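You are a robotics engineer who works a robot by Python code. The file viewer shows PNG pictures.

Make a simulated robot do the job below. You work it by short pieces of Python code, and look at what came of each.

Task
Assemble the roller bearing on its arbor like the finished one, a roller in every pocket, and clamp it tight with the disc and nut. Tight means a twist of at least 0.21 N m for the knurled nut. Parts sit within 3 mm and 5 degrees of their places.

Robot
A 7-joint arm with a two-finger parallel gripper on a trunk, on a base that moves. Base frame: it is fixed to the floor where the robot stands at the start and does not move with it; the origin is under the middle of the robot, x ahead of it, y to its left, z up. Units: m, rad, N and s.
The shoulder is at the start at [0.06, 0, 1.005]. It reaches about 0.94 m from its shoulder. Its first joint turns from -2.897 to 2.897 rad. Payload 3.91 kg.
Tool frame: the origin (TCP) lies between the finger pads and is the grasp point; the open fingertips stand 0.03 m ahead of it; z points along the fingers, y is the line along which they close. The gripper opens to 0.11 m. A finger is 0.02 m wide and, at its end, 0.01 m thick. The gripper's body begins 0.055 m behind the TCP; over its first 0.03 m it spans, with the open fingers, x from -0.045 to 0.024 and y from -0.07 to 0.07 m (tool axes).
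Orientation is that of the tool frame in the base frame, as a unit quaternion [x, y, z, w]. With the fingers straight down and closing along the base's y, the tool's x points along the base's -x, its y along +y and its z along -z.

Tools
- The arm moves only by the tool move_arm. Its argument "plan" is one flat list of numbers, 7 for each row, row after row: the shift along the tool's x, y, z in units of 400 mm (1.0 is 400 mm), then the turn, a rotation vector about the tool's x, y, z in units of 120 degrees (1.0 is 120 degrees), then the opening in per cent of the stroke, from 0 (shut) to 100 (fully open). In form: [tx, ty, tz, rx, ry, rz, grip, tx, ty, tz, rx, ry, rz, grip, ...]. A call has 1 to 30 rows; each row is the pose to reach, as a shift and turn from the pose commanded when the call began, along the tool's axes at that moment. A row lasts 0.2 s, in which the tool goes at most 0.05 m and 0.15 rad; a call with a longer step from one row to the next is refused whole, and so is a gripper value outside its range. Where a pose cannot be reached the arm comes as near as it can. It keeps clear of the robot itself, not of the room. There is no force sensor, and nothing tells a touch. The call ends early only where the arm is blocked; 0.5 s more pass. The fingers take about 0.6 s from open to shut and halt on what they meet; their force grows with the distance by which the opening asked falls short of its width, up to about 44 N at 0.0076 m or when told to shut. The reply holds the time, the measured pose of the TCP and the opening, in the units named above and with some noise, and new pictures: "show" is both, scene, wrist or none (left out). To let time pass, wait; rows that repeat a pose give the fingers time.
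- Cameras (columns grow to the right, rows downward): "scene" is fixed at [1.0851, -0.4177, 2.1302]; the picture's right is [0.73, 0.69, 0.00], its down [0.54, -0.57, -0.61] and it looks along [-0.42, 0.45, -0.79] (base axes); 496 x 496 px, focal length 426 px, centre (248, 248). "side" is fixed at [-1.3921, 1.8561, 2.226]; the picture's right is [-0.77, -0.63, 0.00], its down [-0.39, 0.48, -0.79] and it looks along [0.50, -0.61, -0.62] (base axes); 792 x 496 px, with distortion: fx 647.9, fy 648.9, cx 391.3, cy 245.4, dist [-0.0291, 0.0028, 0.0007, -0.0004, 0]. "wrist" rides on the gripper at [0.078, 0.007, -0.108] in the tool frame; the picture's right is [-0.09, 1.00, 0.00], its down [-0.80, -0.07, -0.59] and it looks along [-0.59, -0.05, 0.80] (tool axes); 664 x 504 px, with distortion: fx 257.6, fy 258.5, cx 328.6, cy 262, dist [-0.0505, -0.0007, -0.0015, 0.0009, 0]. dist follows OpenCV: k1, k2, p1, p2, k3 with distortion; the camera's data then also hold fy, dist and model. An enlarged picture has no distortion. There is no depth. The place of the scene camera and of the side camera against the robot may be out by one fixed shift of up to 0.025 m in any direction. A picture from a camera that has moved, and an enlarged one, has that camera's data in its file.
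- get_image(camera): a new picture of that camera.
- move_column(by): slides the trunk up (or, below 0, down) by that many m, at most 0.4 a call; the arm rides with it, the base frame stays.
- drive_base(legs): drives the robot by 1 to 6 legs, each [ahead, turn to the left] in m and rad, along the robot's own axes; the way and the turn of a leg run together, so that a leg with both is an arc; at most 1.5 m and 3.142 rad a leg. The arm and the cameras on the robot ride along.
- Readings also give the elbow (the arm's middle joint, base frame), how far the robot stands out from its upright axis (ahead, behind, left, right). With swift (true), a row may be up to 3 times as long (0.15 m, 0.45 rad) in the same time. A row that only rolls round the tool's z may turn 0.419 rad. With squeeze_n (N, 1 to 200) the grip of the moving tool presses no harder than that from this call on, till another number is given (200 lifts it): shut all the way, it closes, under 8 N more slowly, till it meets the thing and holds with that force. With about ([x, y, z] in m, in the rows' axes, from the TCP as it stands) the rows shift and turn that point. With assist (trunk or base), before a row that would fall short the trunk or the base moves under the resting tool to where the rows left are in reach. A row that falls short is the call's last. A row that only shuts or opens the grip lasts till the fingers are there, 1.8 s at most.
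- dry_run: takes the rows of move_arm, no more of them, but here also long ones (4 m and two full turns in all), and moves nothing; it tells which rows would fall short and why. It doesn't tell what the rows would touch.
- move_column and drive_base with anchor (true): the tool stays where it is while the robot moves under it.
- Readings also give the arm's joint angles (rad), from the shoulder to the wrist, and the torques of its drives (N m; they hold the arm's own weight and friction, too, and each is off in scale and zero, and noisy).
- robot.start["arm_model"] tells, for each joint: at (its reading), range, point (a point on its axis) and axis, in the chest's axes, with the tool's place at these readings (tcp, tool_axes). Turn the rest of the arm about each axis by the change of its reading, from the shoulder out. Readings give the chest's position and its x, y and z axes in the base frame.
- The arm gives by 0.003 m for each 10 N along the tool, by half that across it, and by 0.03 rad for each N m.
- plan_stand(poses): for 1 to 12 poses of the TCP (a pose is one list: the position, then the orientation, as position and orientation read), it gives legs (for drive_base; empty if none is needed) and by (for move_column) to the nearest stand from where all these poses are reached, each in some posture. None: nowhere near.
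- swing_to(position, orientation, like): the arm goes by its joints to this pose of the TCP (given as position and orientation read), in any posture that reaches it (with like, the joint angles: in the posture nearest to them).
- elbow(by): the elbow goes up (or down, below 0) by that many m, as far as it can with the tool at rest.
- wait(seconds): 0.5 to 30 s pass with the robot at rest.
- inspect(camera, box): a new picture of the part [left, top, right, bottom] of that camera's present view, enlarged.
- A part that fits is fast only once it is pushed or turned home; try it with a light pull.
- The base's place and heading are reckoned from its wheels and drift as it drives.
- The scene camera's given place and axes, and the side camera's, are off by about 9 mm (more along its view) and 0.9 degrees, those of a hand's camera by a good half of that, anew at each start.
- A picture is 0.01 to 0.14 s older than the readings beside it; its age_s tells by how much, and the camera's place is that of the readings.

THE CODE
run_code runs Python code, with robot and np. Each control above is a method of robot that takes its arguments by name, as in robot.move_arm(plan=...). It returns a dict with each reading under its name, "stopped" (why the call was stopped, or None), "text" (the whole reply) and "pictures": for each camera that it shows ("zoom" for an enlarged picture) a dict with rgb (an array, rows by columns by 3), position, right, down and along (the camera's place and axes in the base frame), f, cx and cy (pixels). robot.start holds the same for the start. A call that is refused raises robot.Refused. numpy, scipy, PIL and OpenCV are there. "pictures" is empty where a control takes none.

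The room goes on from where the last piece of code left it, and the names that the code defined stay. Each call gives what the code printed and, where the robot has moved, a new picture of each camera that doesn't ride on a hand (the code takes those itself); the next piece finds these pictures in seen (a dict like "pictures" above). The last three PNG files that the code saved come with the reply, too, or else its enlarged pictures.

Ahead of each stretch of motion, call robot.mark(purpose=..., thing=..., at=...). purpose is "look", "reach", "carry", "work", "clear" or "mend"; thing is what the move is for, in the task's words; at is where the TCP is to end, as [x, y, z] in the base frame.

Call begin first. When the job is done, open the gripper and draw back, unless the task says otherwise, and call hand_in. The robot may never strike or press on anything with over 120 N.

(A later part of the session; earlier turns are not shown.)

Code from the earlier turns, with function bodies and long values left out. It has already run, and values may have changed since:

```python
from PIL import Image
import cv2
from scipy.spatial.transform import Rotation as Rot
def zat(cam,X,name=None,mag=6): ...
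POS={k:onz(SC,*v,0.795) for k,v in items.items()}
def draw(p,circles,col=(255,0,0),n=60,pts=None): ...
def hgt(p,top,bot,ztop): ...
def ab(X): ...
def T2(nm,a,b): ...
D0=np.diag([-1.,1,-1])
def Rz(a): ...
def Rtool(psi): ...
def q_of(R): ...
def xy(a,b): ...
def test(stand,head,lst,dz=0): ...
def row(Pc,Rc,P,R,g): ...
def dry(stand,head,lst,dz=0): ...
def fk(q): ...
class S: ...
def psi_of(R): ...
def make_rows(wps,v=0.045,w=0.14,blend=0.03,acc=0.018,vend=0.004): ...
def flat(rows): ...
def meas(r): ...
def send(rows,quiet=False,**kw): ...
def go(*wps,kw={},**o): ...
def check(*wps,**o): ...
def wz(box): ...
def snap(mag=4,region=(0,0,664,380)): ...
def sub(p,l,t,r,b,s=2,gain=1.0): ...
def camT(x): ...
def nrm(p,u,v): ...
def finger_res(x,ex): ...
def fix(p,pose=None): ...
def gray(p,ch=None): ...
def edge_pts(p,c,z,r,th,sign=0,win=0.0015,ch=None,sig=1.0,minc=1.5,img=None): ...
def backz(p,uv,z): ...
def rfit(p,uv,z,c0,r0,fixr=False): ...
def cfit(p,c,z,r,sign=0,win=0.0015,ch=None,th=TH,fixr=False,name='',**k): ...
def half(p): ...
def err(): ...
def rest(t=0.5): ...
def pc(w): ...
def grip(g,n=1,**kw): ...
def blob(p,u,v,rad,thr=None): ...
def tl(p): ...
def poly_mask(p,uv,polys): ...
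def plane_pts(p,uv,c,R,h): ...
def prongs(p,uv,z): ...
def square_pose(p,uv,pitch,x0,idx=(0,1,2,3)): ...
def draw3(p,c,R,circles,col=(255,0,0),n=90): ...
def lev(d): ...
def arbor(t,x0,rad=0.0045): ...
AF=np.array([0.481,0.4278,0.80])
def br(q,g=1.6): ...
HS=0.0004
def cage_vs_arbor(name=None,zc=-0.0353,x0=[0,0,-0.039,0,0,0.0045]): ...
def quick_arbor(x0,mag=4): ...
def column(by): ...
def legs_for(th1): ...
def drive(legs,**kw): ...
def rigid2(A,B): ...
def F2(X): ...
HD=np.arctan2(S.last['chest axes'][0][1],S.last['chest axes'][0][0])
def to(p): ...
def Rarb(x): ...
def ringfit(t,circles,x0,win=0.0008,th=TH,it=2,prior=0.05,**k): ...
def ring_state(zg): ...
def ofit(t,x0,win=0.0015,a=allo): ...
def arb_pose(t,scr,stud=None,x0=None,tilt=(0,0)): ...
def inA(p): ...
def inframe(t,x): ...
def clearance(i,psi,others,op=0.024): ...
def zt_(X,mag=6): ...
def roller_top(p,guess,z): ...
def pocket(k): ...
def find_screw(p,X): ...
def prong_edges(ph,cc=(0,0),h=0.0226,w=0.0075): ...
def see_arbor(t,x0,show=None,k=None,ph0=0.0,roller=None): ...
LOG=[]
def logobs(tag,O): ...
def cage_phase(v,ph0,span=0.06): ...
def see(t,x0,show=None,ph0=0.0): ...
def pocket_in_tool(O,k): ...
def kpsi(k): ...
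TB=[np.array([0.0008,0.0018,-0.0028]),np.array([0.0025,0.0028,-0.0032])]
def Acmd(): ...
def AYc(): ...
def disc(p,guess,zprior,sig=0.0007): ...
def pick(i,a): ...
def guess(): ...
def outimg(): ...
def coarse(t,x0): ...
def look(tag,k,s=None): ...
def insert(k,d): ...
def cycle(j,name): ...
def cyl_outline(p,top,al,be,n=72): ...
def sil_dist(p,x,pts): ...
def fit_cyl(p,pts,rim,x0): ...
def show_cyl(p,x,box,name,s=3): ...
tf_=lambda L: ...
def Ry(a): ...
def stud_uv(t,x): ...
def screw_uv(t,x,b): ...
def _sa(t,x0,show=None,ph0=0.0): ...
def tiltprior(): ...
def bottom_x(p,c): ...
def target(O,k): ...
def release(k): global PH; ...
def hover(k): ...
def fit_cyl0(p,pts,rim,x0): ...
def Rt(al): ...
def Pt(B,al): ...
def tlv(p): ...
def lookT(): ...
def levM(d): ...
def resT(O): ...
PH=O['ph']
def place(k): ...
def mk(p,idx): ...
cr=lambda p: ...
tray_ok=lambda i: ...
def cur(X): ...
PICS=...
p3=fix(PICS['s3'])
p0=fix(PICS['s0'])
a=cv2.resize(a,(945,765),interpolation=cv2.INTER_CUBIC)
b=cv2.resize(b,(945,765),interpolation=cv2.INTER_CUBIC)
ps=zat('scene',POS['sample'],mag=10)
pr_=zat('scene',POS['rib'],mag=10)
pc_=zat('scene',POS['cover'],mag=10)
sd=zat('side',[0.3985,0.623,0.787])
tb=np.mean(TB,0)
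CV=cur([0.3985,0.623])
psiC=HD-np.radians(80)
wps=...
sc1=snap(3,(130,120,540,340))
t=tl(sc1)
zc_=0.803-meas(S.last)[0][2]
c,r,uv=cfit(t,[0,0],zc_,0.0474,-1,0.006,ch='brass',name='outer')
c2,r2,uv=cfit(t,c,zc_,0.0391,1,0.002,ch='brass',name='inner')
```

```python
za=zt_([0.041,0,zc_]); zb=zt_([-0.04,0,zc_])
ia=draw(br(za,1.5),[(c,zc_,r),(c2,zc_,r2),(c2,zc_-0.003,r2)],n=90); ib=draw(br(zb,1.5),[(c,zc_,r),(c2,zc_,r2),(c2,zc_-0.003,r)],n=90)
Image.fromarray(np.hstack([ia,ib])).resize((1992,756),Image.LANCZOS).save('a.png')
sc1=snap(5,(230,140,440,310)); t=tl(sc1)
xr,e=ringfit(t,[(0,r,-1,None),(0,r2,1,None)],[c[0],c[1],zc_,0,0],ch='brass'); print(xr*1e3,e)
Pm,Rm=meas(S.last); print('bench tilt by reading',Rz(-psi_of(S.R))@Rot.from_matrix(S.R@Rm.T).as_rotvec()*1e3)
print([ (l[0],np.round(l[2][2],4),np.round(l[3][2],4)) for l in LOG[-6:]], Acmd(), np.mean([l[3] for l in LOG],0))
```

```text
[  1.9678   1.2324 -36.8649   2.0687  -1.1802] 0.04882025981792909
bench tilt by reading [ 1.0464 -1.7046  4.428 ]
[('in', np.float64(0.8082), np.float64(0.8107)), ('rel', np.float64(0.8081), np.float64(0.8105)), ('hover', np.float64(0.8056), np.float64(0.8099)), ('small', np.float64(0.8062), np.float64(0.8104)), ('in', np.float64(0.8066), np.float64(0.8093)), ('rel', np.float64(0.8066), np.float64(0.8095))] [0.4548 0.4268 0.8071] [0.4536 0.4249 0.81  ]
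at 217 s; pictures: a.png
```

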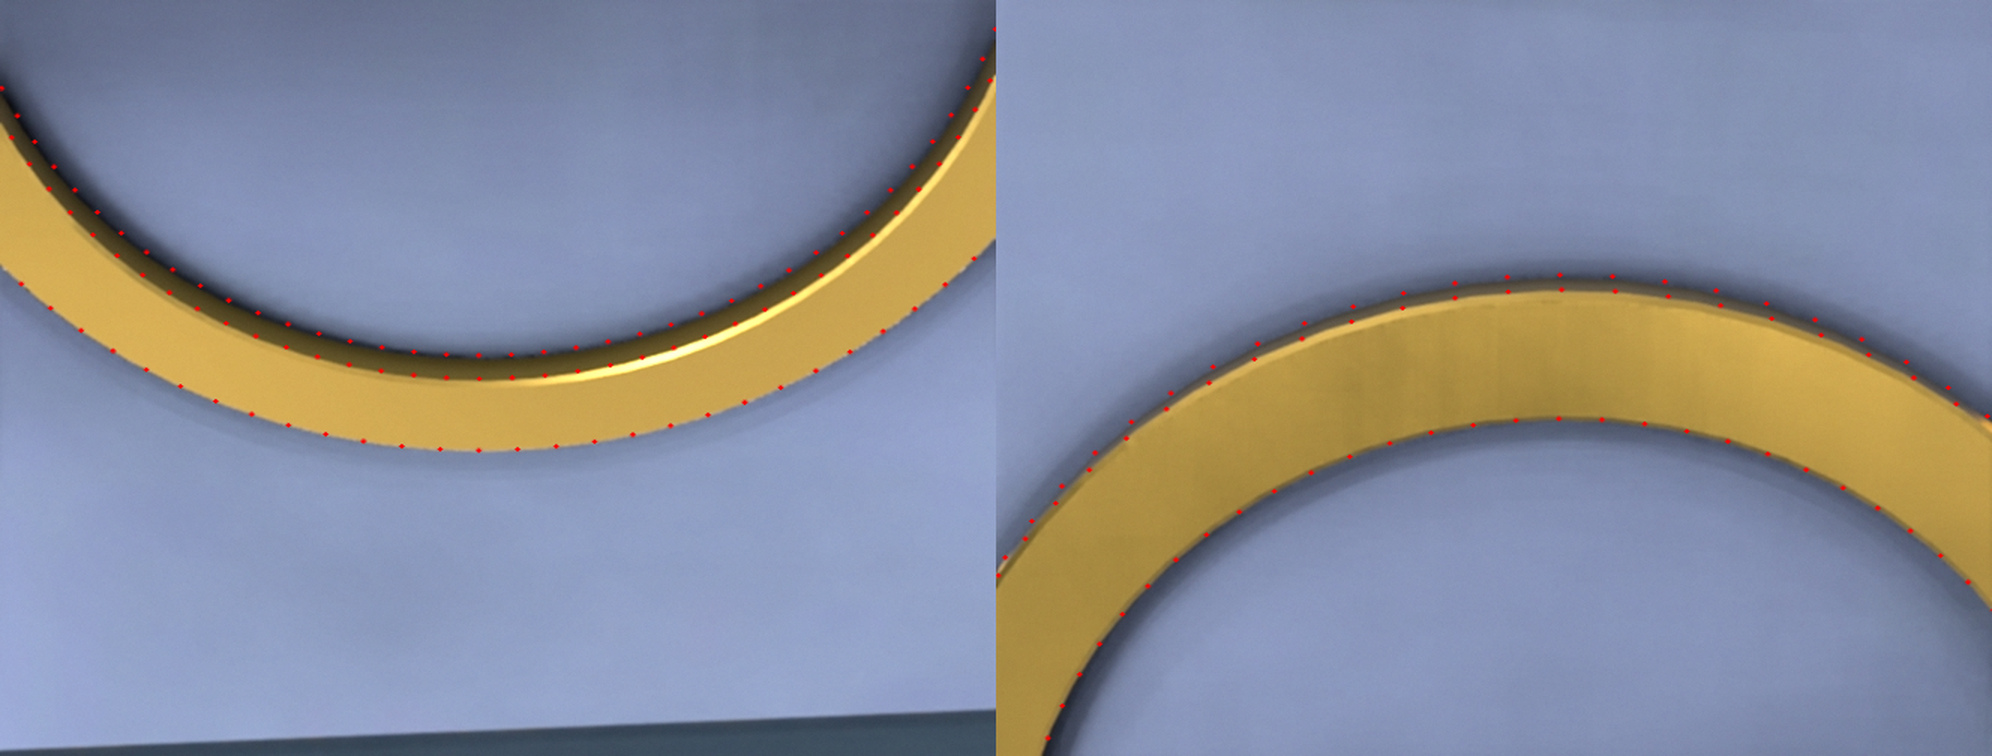

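```python
CVr=(r,r2)
tq0=np.array(S.last['joint torques']); P0=S.P.copy(); d=lev([0.0019,0.0012,0])
send([(P0+d*0.8+[0,0,-0.007],S.R,100),(P0+d+[0,0,-0.0102],S.R,100)])
def see_cover(x0,name=None,reg=(215,130,455,320)):
    s=snap(5,reg); t=tl(s); c,r,_=cfit(t,x0[:2],x0[2],CVr[0],-1,0.004,ch='brass',name=None)
    H=t['position'][2]-x0[2]; k=CVr[0]/r; x=np.r_[t['position'][:2]+(c-t['position'][:2])*k,t['position'][2]-H*k,0,0]
    x,e=ringfit(t,[(0,CVr[0],-1,None),(0,CVr[1],1,None)],x,ch='brass'); print('  cover',np.round(x*1e3,2),'med %.2f'%e)
    if name: Image.fromarray(draw3(br(t,1.3),x[:3],Rot.from_rotvec([x[3],x[4],0]).as_matrix(),[(0,CVr[0]),(0,CVr[1])],n=48)).save(name)
    return x
xr=see_cover([0,0,-0.027],'a.png'); print(np.array(S.last['joint torques'])-tq0)
```

```text
t=217.6 n 2 cmd [0.3681 0.6204 0.8277] err mm [-1.1 -2.6  2.2] rot mrad [ 0.   0.  -6.1] w 0.11 q [-0.072, 0.374, -0.216, 2.388, 0.206, 0.396, 1.08] tq [0.45, -9.1, -0.5, -5.13, 0.14, 0.06, 0.07] chest [-0.0232, 0.5432, 1.0032] 
  cover [  0.73   0.25 -27.82   1.39  -2.65] med 0.05
[-0.83 -0.69  0.02  0.9  -0.08  0.09  0.07]
at 218 s; pictures: scene, side, a.png
```

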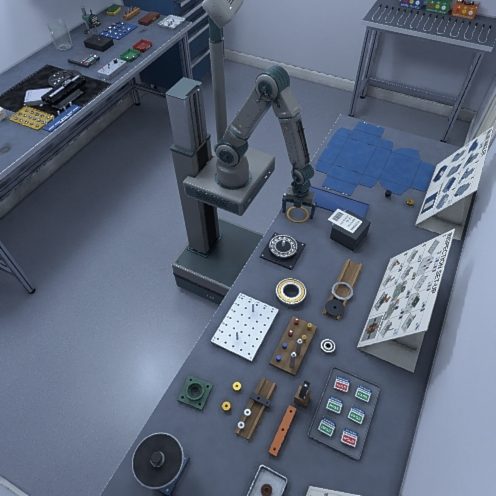

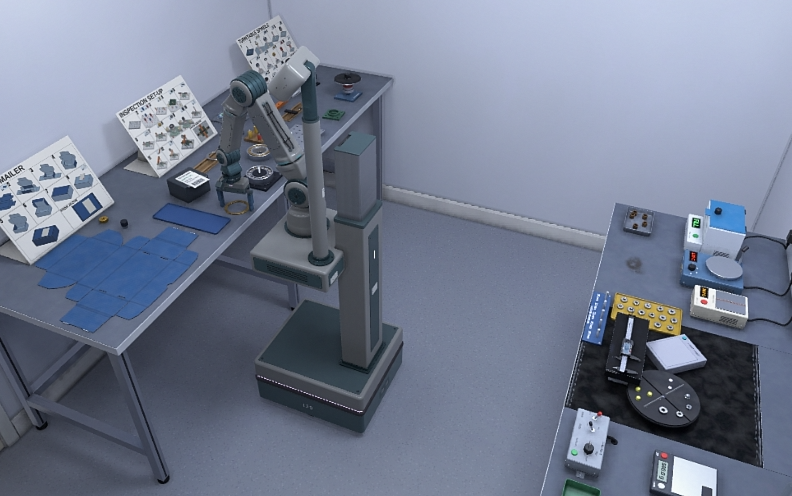

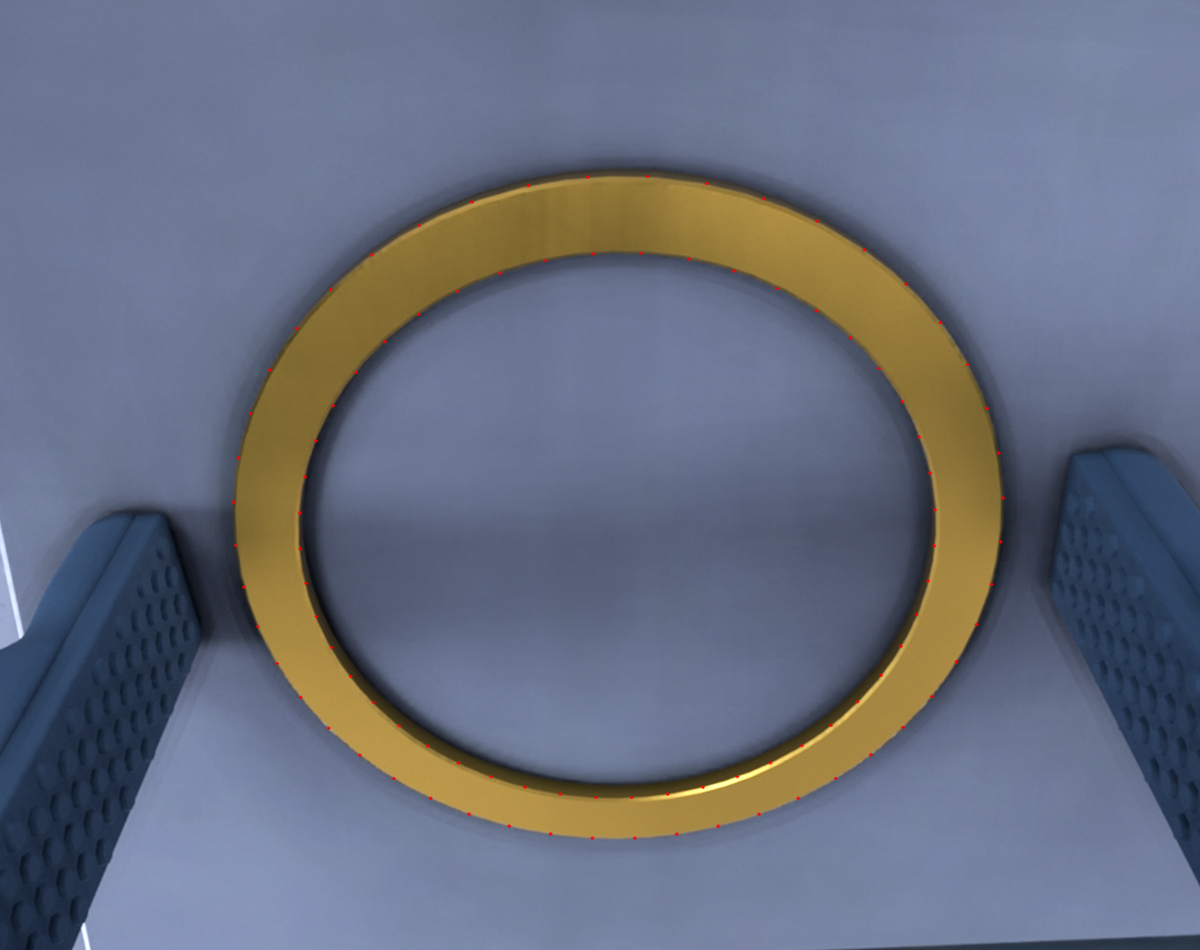

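```python
r_=grip(0,squeeze_n=15)
xr=see_cover(xr,'a.png')
za=zt_([0,0.047,-0.028]); zb=zt_([0,-0.047,-0.028])
Image.fromarray(np.hstack([br(zb,1.6)['rgb'],br(za,1.6)['rgb']])).resize((1992,756),Image.LANCZOS).save('b.png')
```

```text
t=219.0 n 1 cmd [0.3681 0.6204 0.8277] err mm [-1.2 -2.2  2.7] rot mrad [ 0.   0.  -6.1] w 0.0939 q [-0.07, 0.372, -0.216, 2.389, 0.204, 0.394, 1.079] tq [0.18, -8.63, -1.14, -5.97, -0.02, 0.08, 0.11] chest [-0.0231, 0.5433, 1.0032] 
  cover [  0.07  -0.03 -27.66   0.59  -1.1 ] med 0.05
at 219 s; pictures: scene, side, a.png, b.png
```

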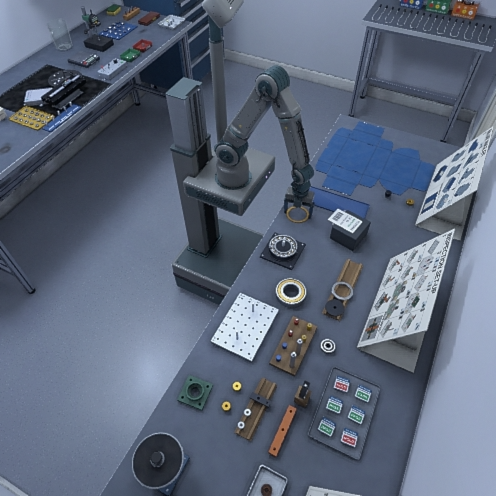

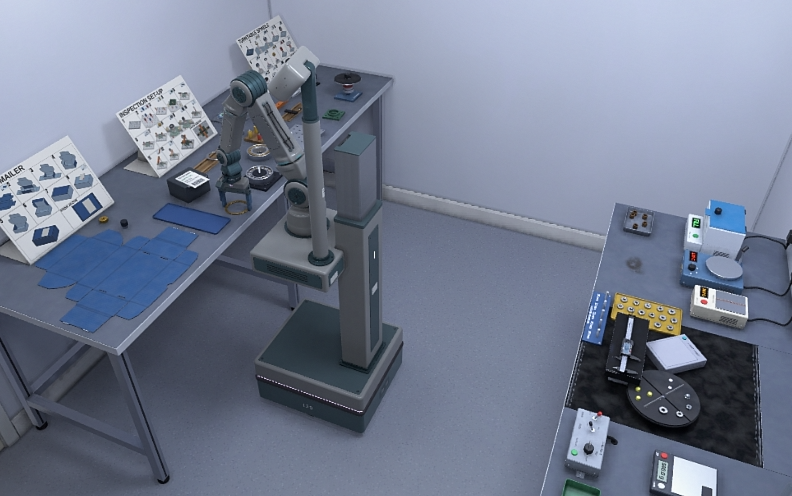

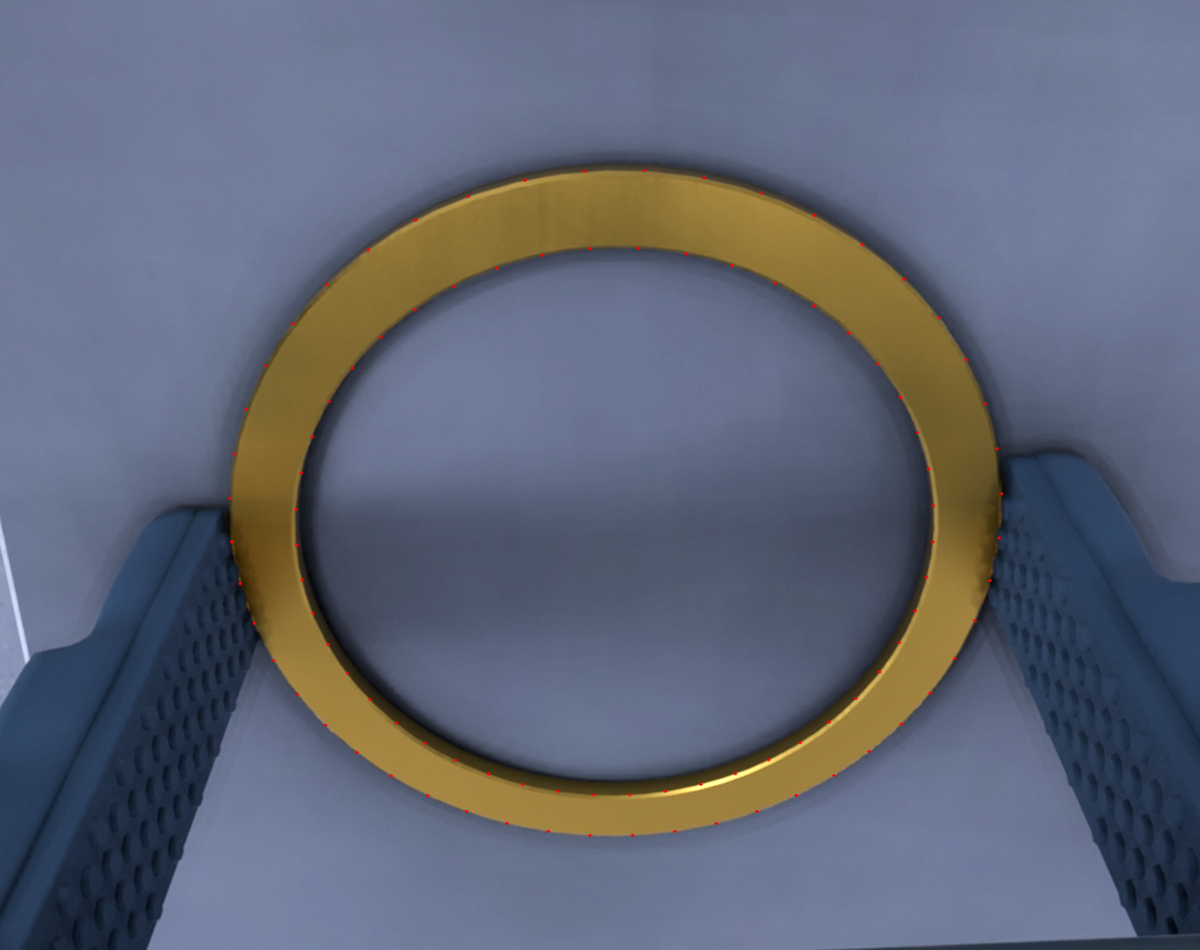

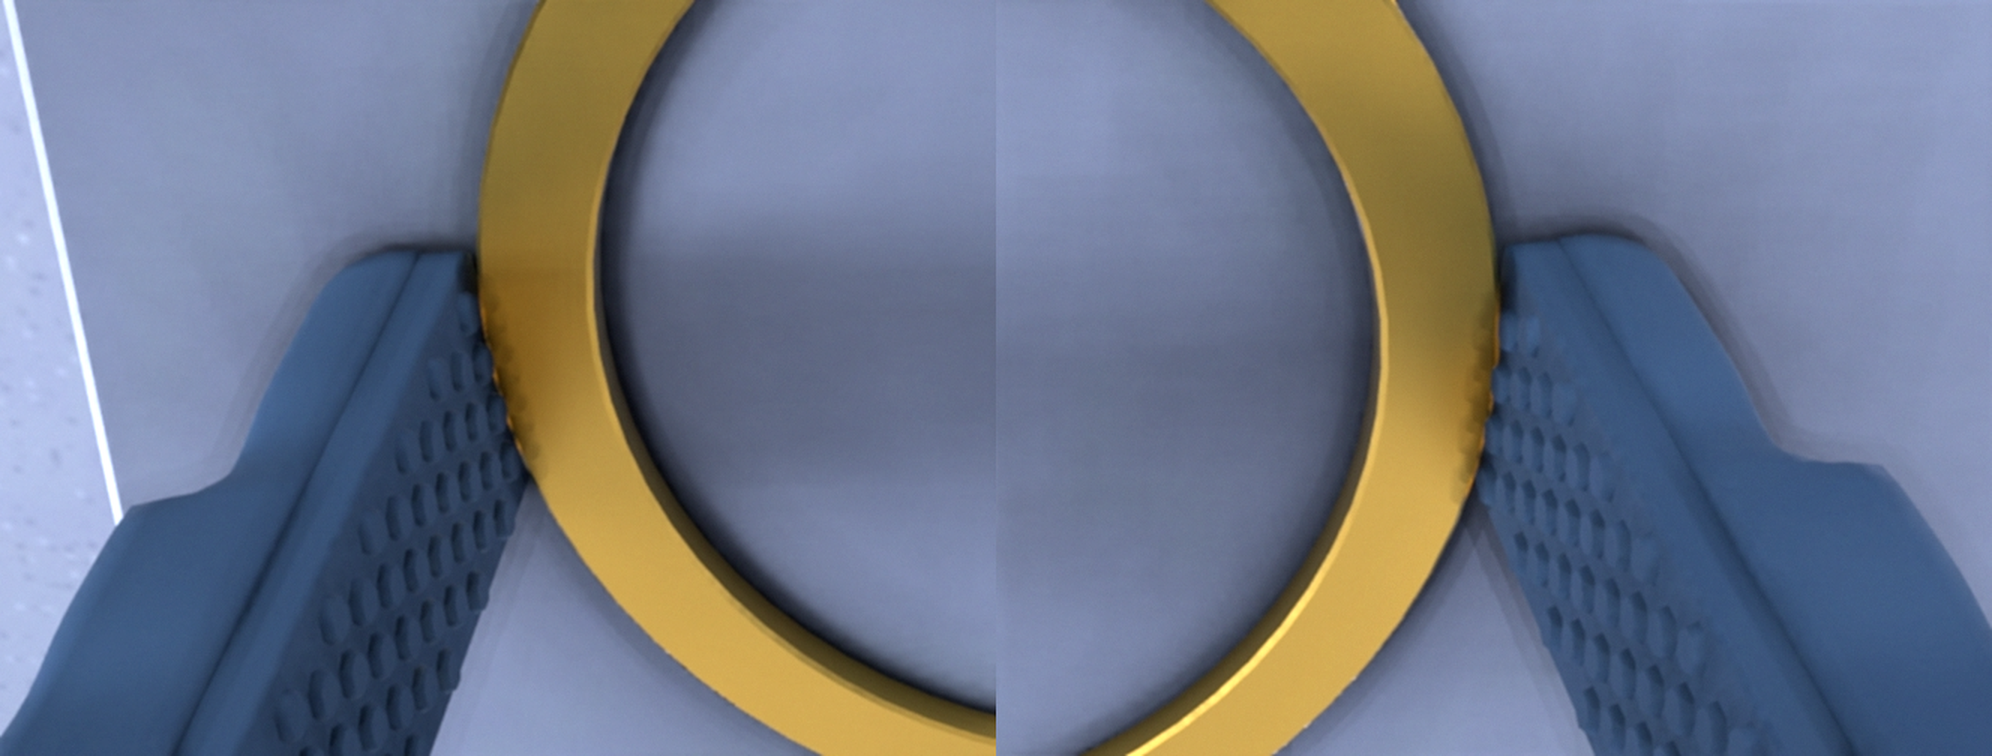

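```python
A=Acmd(); robot.mark(purpose='carry',thing='cage cover',at=[float(A[0]),float(A[1]),0.866])
go(dict(p=S.P+[0,0,0.025],v=0.02))
xr=see_cover(xr,'a.png')
```

```text
t=219.8 n 2 cmd [0.3681 0.6204 0.8527] err mm [-1.  -2.3  1.6] rot mrad [ 0.   0.  -6.1] w 0.0939 q [-0.103, 0.305, -0.251, 2.379, 0.168, 0.469, 1.115] tq [1.17, -7.94, -0.79, -6.99, 0.05, 0.12, 0.08] chest [-0.0232, 0.5433, 1.0032] 
  cover [  0.08  -0.02 -27.68   0.6   -1.13] med 0.05
at 220 s; pictures: scene, side, a.png
```

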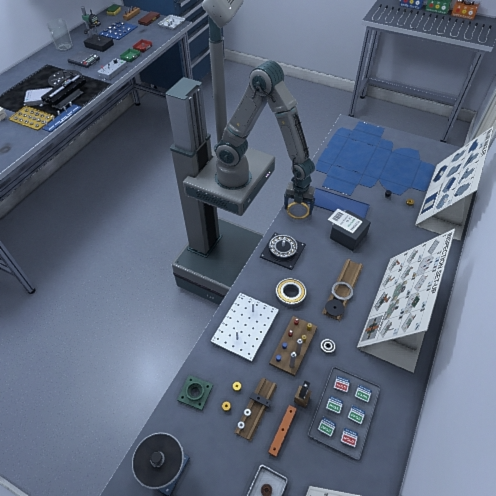

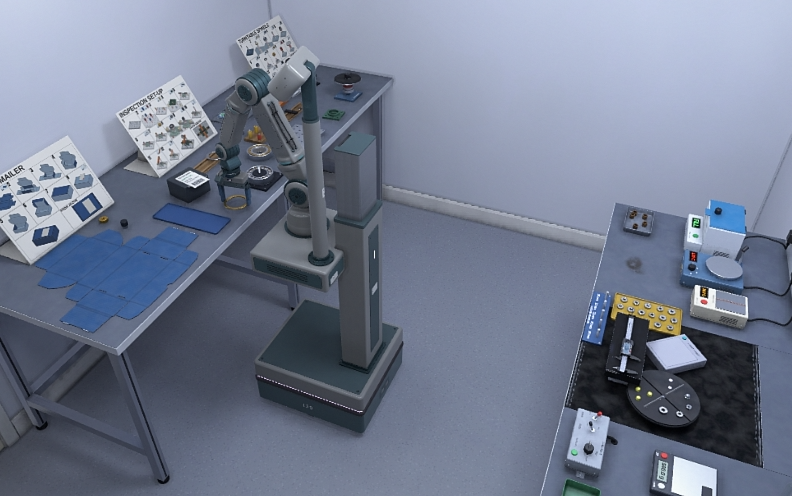

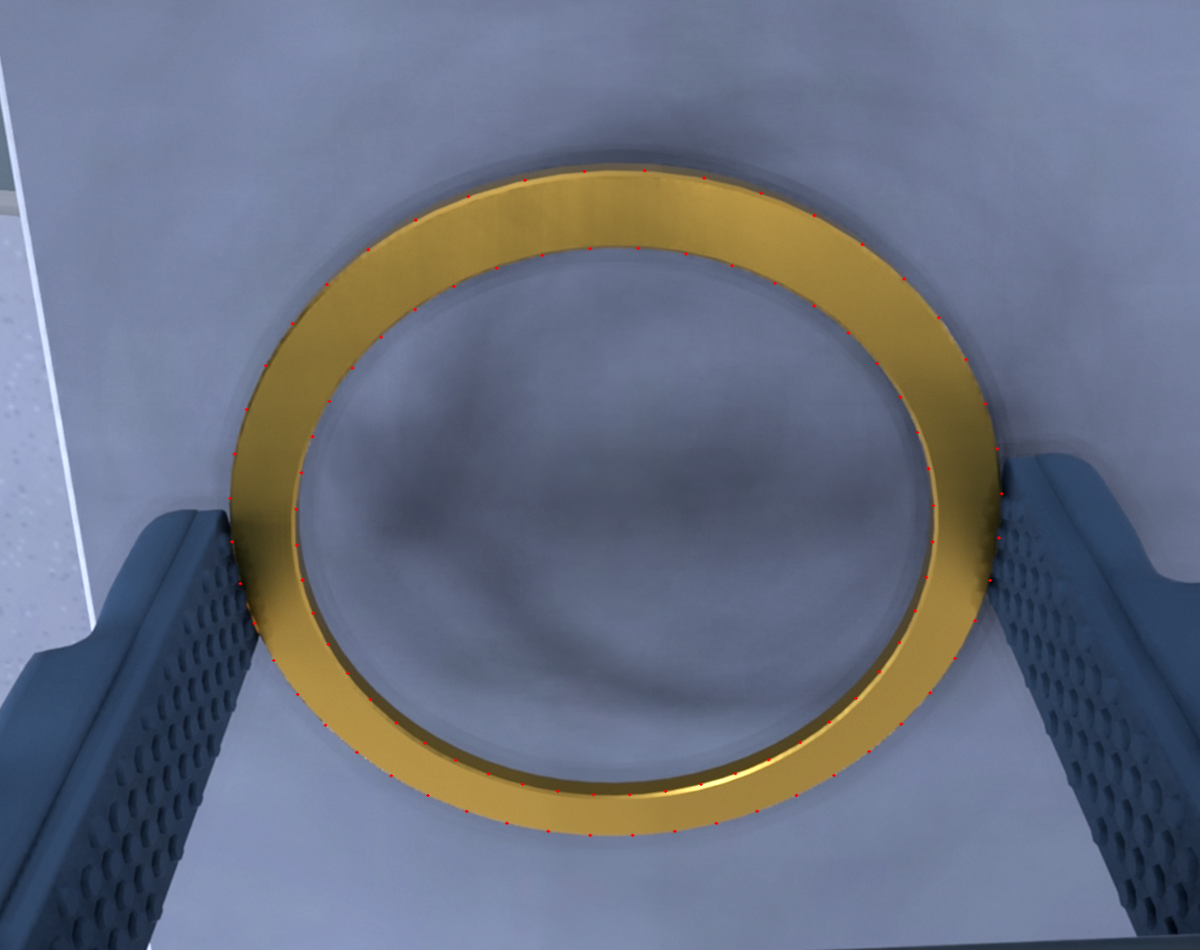

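```python
A=Acmd(); u=(A[:2]-S.P[:2]); u/=np.linalg.norm(u)
go(dict(p=[*(S.P[:2]+0.07*u),0.906],b=0.04),dict(p=[*A[:2],0.906],b=0.018),dict(p=[*A[:2],A[2]-HS+0.0315+0.030],v=0.02))
def look2(tag,name='a.png'):
    s=snap(4,(130,40,540,350)); t=tl(s); O=see(t,coarse(t,guess()),None,ph0=PH); O['s']=s; O['t']=t
    if O['n']>=2 and O['res']<1.5: logobs(tag,O)
    im=draw(br(O['v'],1.3),[((0,0),0.054,0.004),((0,0),0.026,0.0542),((0,0),0.027,0.0279)],n=48)
    Image.fromarray(im).save(name); return O
O=look2('cover')
```

```text
t=221.9 n 9 cmd [0.4548 0.4268 0.8682] err mm [-3.5 -3.4  2.2] rot mrad [ 1.   1.7 -6.1] w 0.0939 q [0.339, 0.466, -0.333, 2.04, 0.239, 0.672, 0.574] tq [0.55, -11.46, -1.48, -7.86, 0.07, 0.02, 0.08] chest [-0.0229, 0.5432, 1.0032] 
   screws [1, 2, 3] res 0.05 [  -1.     1.5  -60.4    1.9    4.6 1409. ] stud [-0.01  0.36] inner [-0.21 -0.17] 71.0 ph 0.55
   arbor by cmd [455.7096 428.401  807.7493] by meas [452.1883 425.0025 809.9512]
at 222 s; pictures: scene, side, a.png
```

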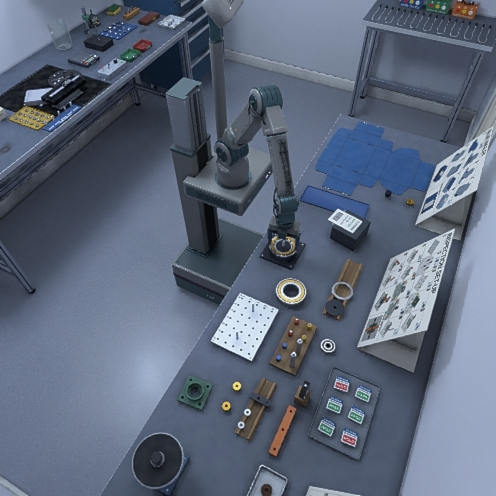

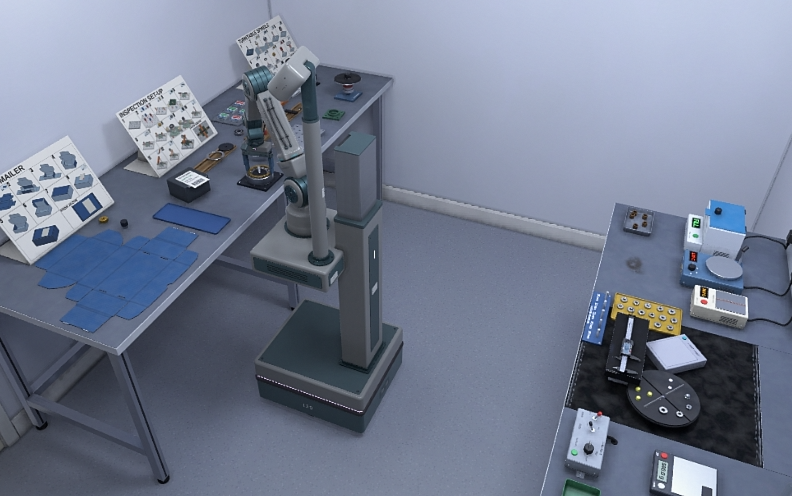

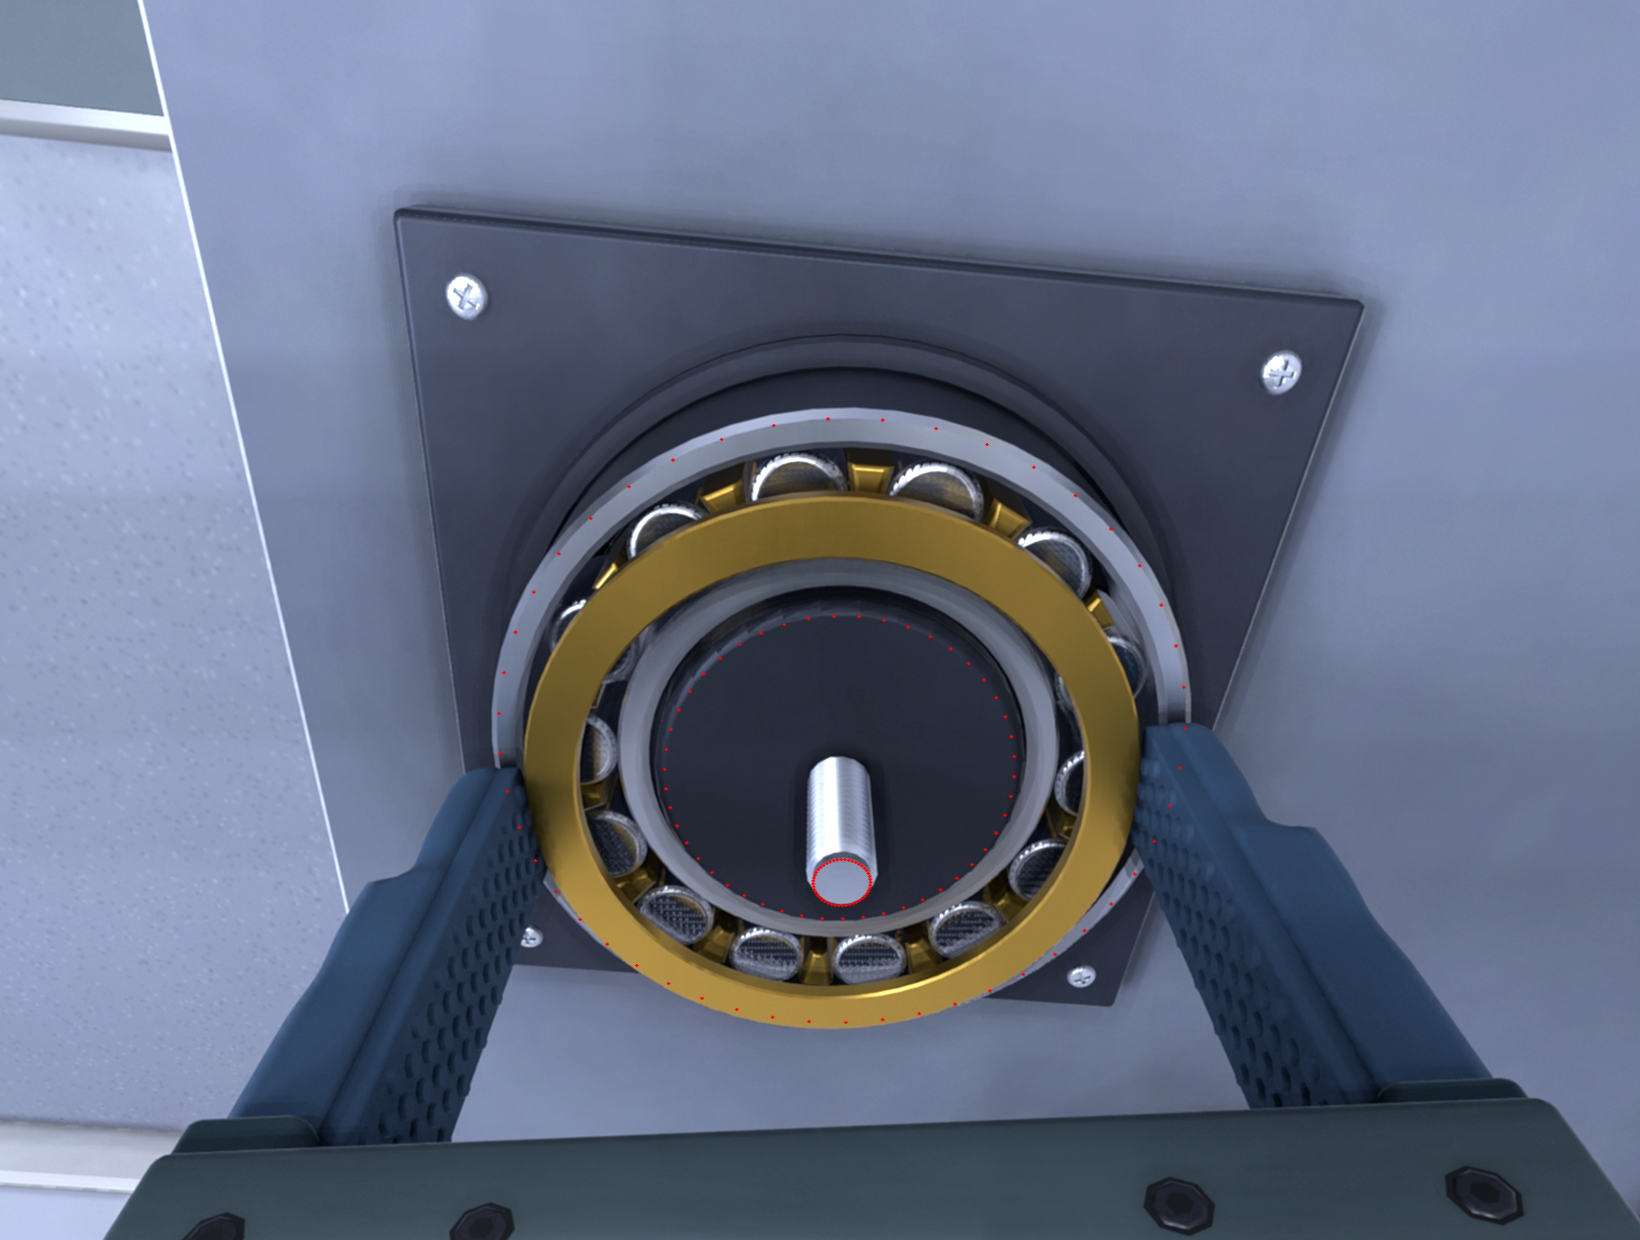

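```python
def res_c(O,c=np.zeros(2),h=0.025):
    r_=(O['x'][:3]+Rarb(O['x'])@[0,0,h])[:2]-c; n=((S.R@D0).T@(LOG[-1][2]-Acmd()))[:2]; tips=-0.030-(O['x'][2]-HS)
    print('  residual',np.round(r_*1e3,2),'noise',np.round(n*1e3,2),'tips %.1f'%(tips*1e3)); return r_,n,tips
r_,n,tips=res_c(O); d=r_-0.12*n
send([(S.P+lev([d[0],d[1],0.0268-tips]),S.R,S.g)])
O=look2('cover'); r_,n,tips=res_c(O)
```

```text
residual [-0.91  1.47] noise [-1.    1.48] tips 30.8
t=222.3 n 1 cmd [0.4556 0.4281 0.8641] err mm [-2.2 -3.9  3.2] rot mrad [ 0.   0.  -6.1] w 0.0939 q [0.337, 0.471, -0.332, 2.042, 0.241, 0.665, 0.576] tq [-0.9, -9.81, -0.22, -6.61, 0.71, 0.15, 0.18] chest [-0.0231, 0.5432, 1.0033] 
   screws [1, 2, 3] res 0.15 [  -0.4    0.5  -58.     1.7    5.8 1408.6] stud [0.01 0.37] inner [-0.22 -0.12] 71.0 ph 0.64
   arbor by cmd [455.8968 428.7281 806.1616] by meas [453.6819 424.8386 809.3123]
  residual [-0.3  0.5] noise [-1.18  1.75] tips 28.4
at 222 s; pictures: scene, side, a.png
```

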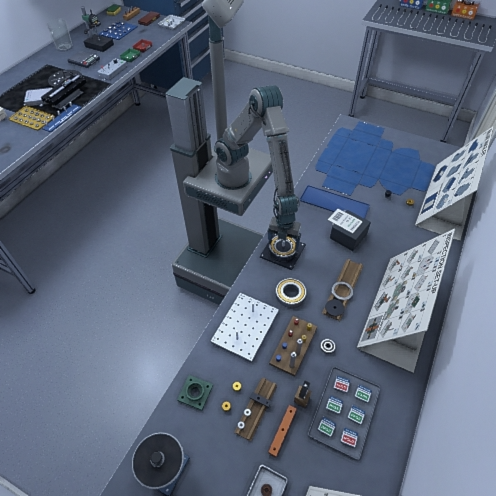

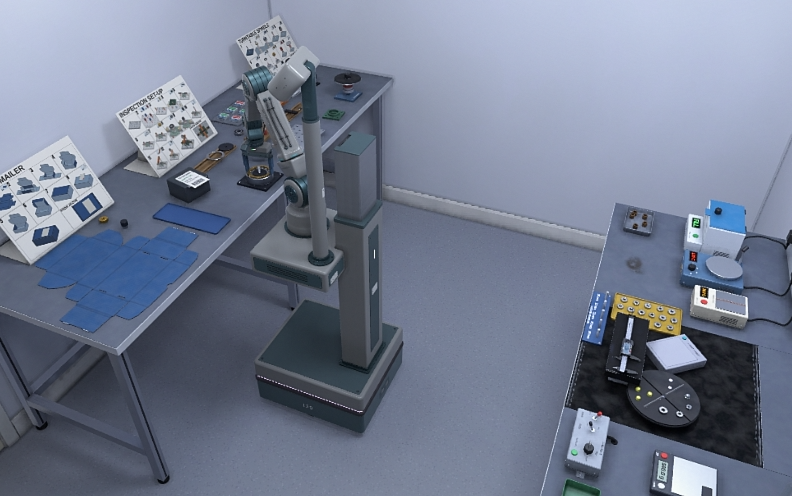

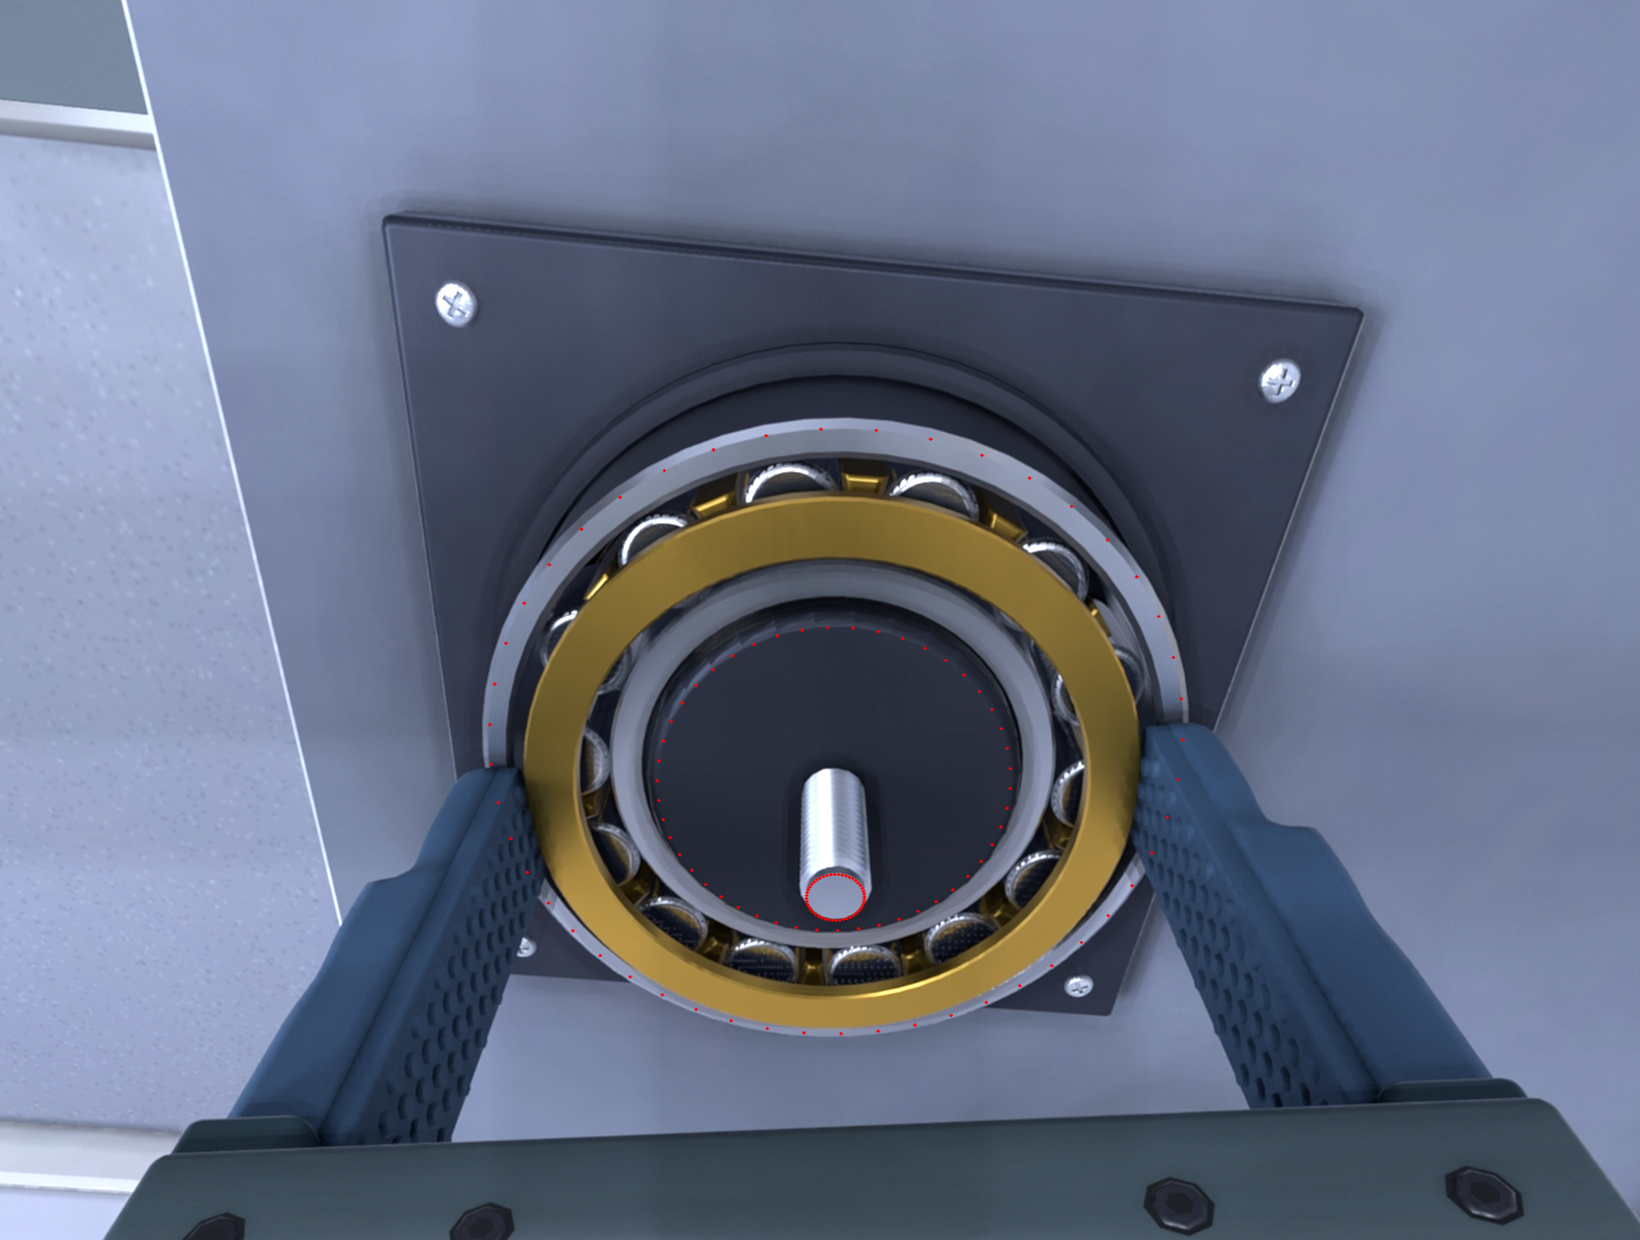

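```python
za=zt_([0,0.05,-0.03]); zb=zt_([0,-0.05,-0.03])
Image.fromarray(np.hstack([br(zb,1.6)['rgb'],br(za,1.6)['rgb']])).resize((1992,756),Image.LANCZOS).save('b.png')
p1=zat('side',AF if len(AF)==3 else [*AF,0.82],mag=12); p2=zat('scene',AF if len(AF)==3 else [*AF,0.82],mag=12)
Image.fromarray(np.hstack([br(p1,1.4)['rgb'][:496],br(p2,1.4)['rgb']])).resize((1932,744),Image.LANCZOS).save('a.png')
print(see_cover(xr))
print(np.mean([rest(0.5)['joint torques'] for _ in range(1)],0))
```

```text
cover [  0.04  -0.05 -27.59   0.98  -0.31] med 0.05
[ 0.     -0.0001 -0.0276  0.001  -0.0003]
[ -0.48 -10.29  -0.28  -6.67   0.52   0.28   0.06]
at 223 s; pictures: scene, side, b.png, a.png
```

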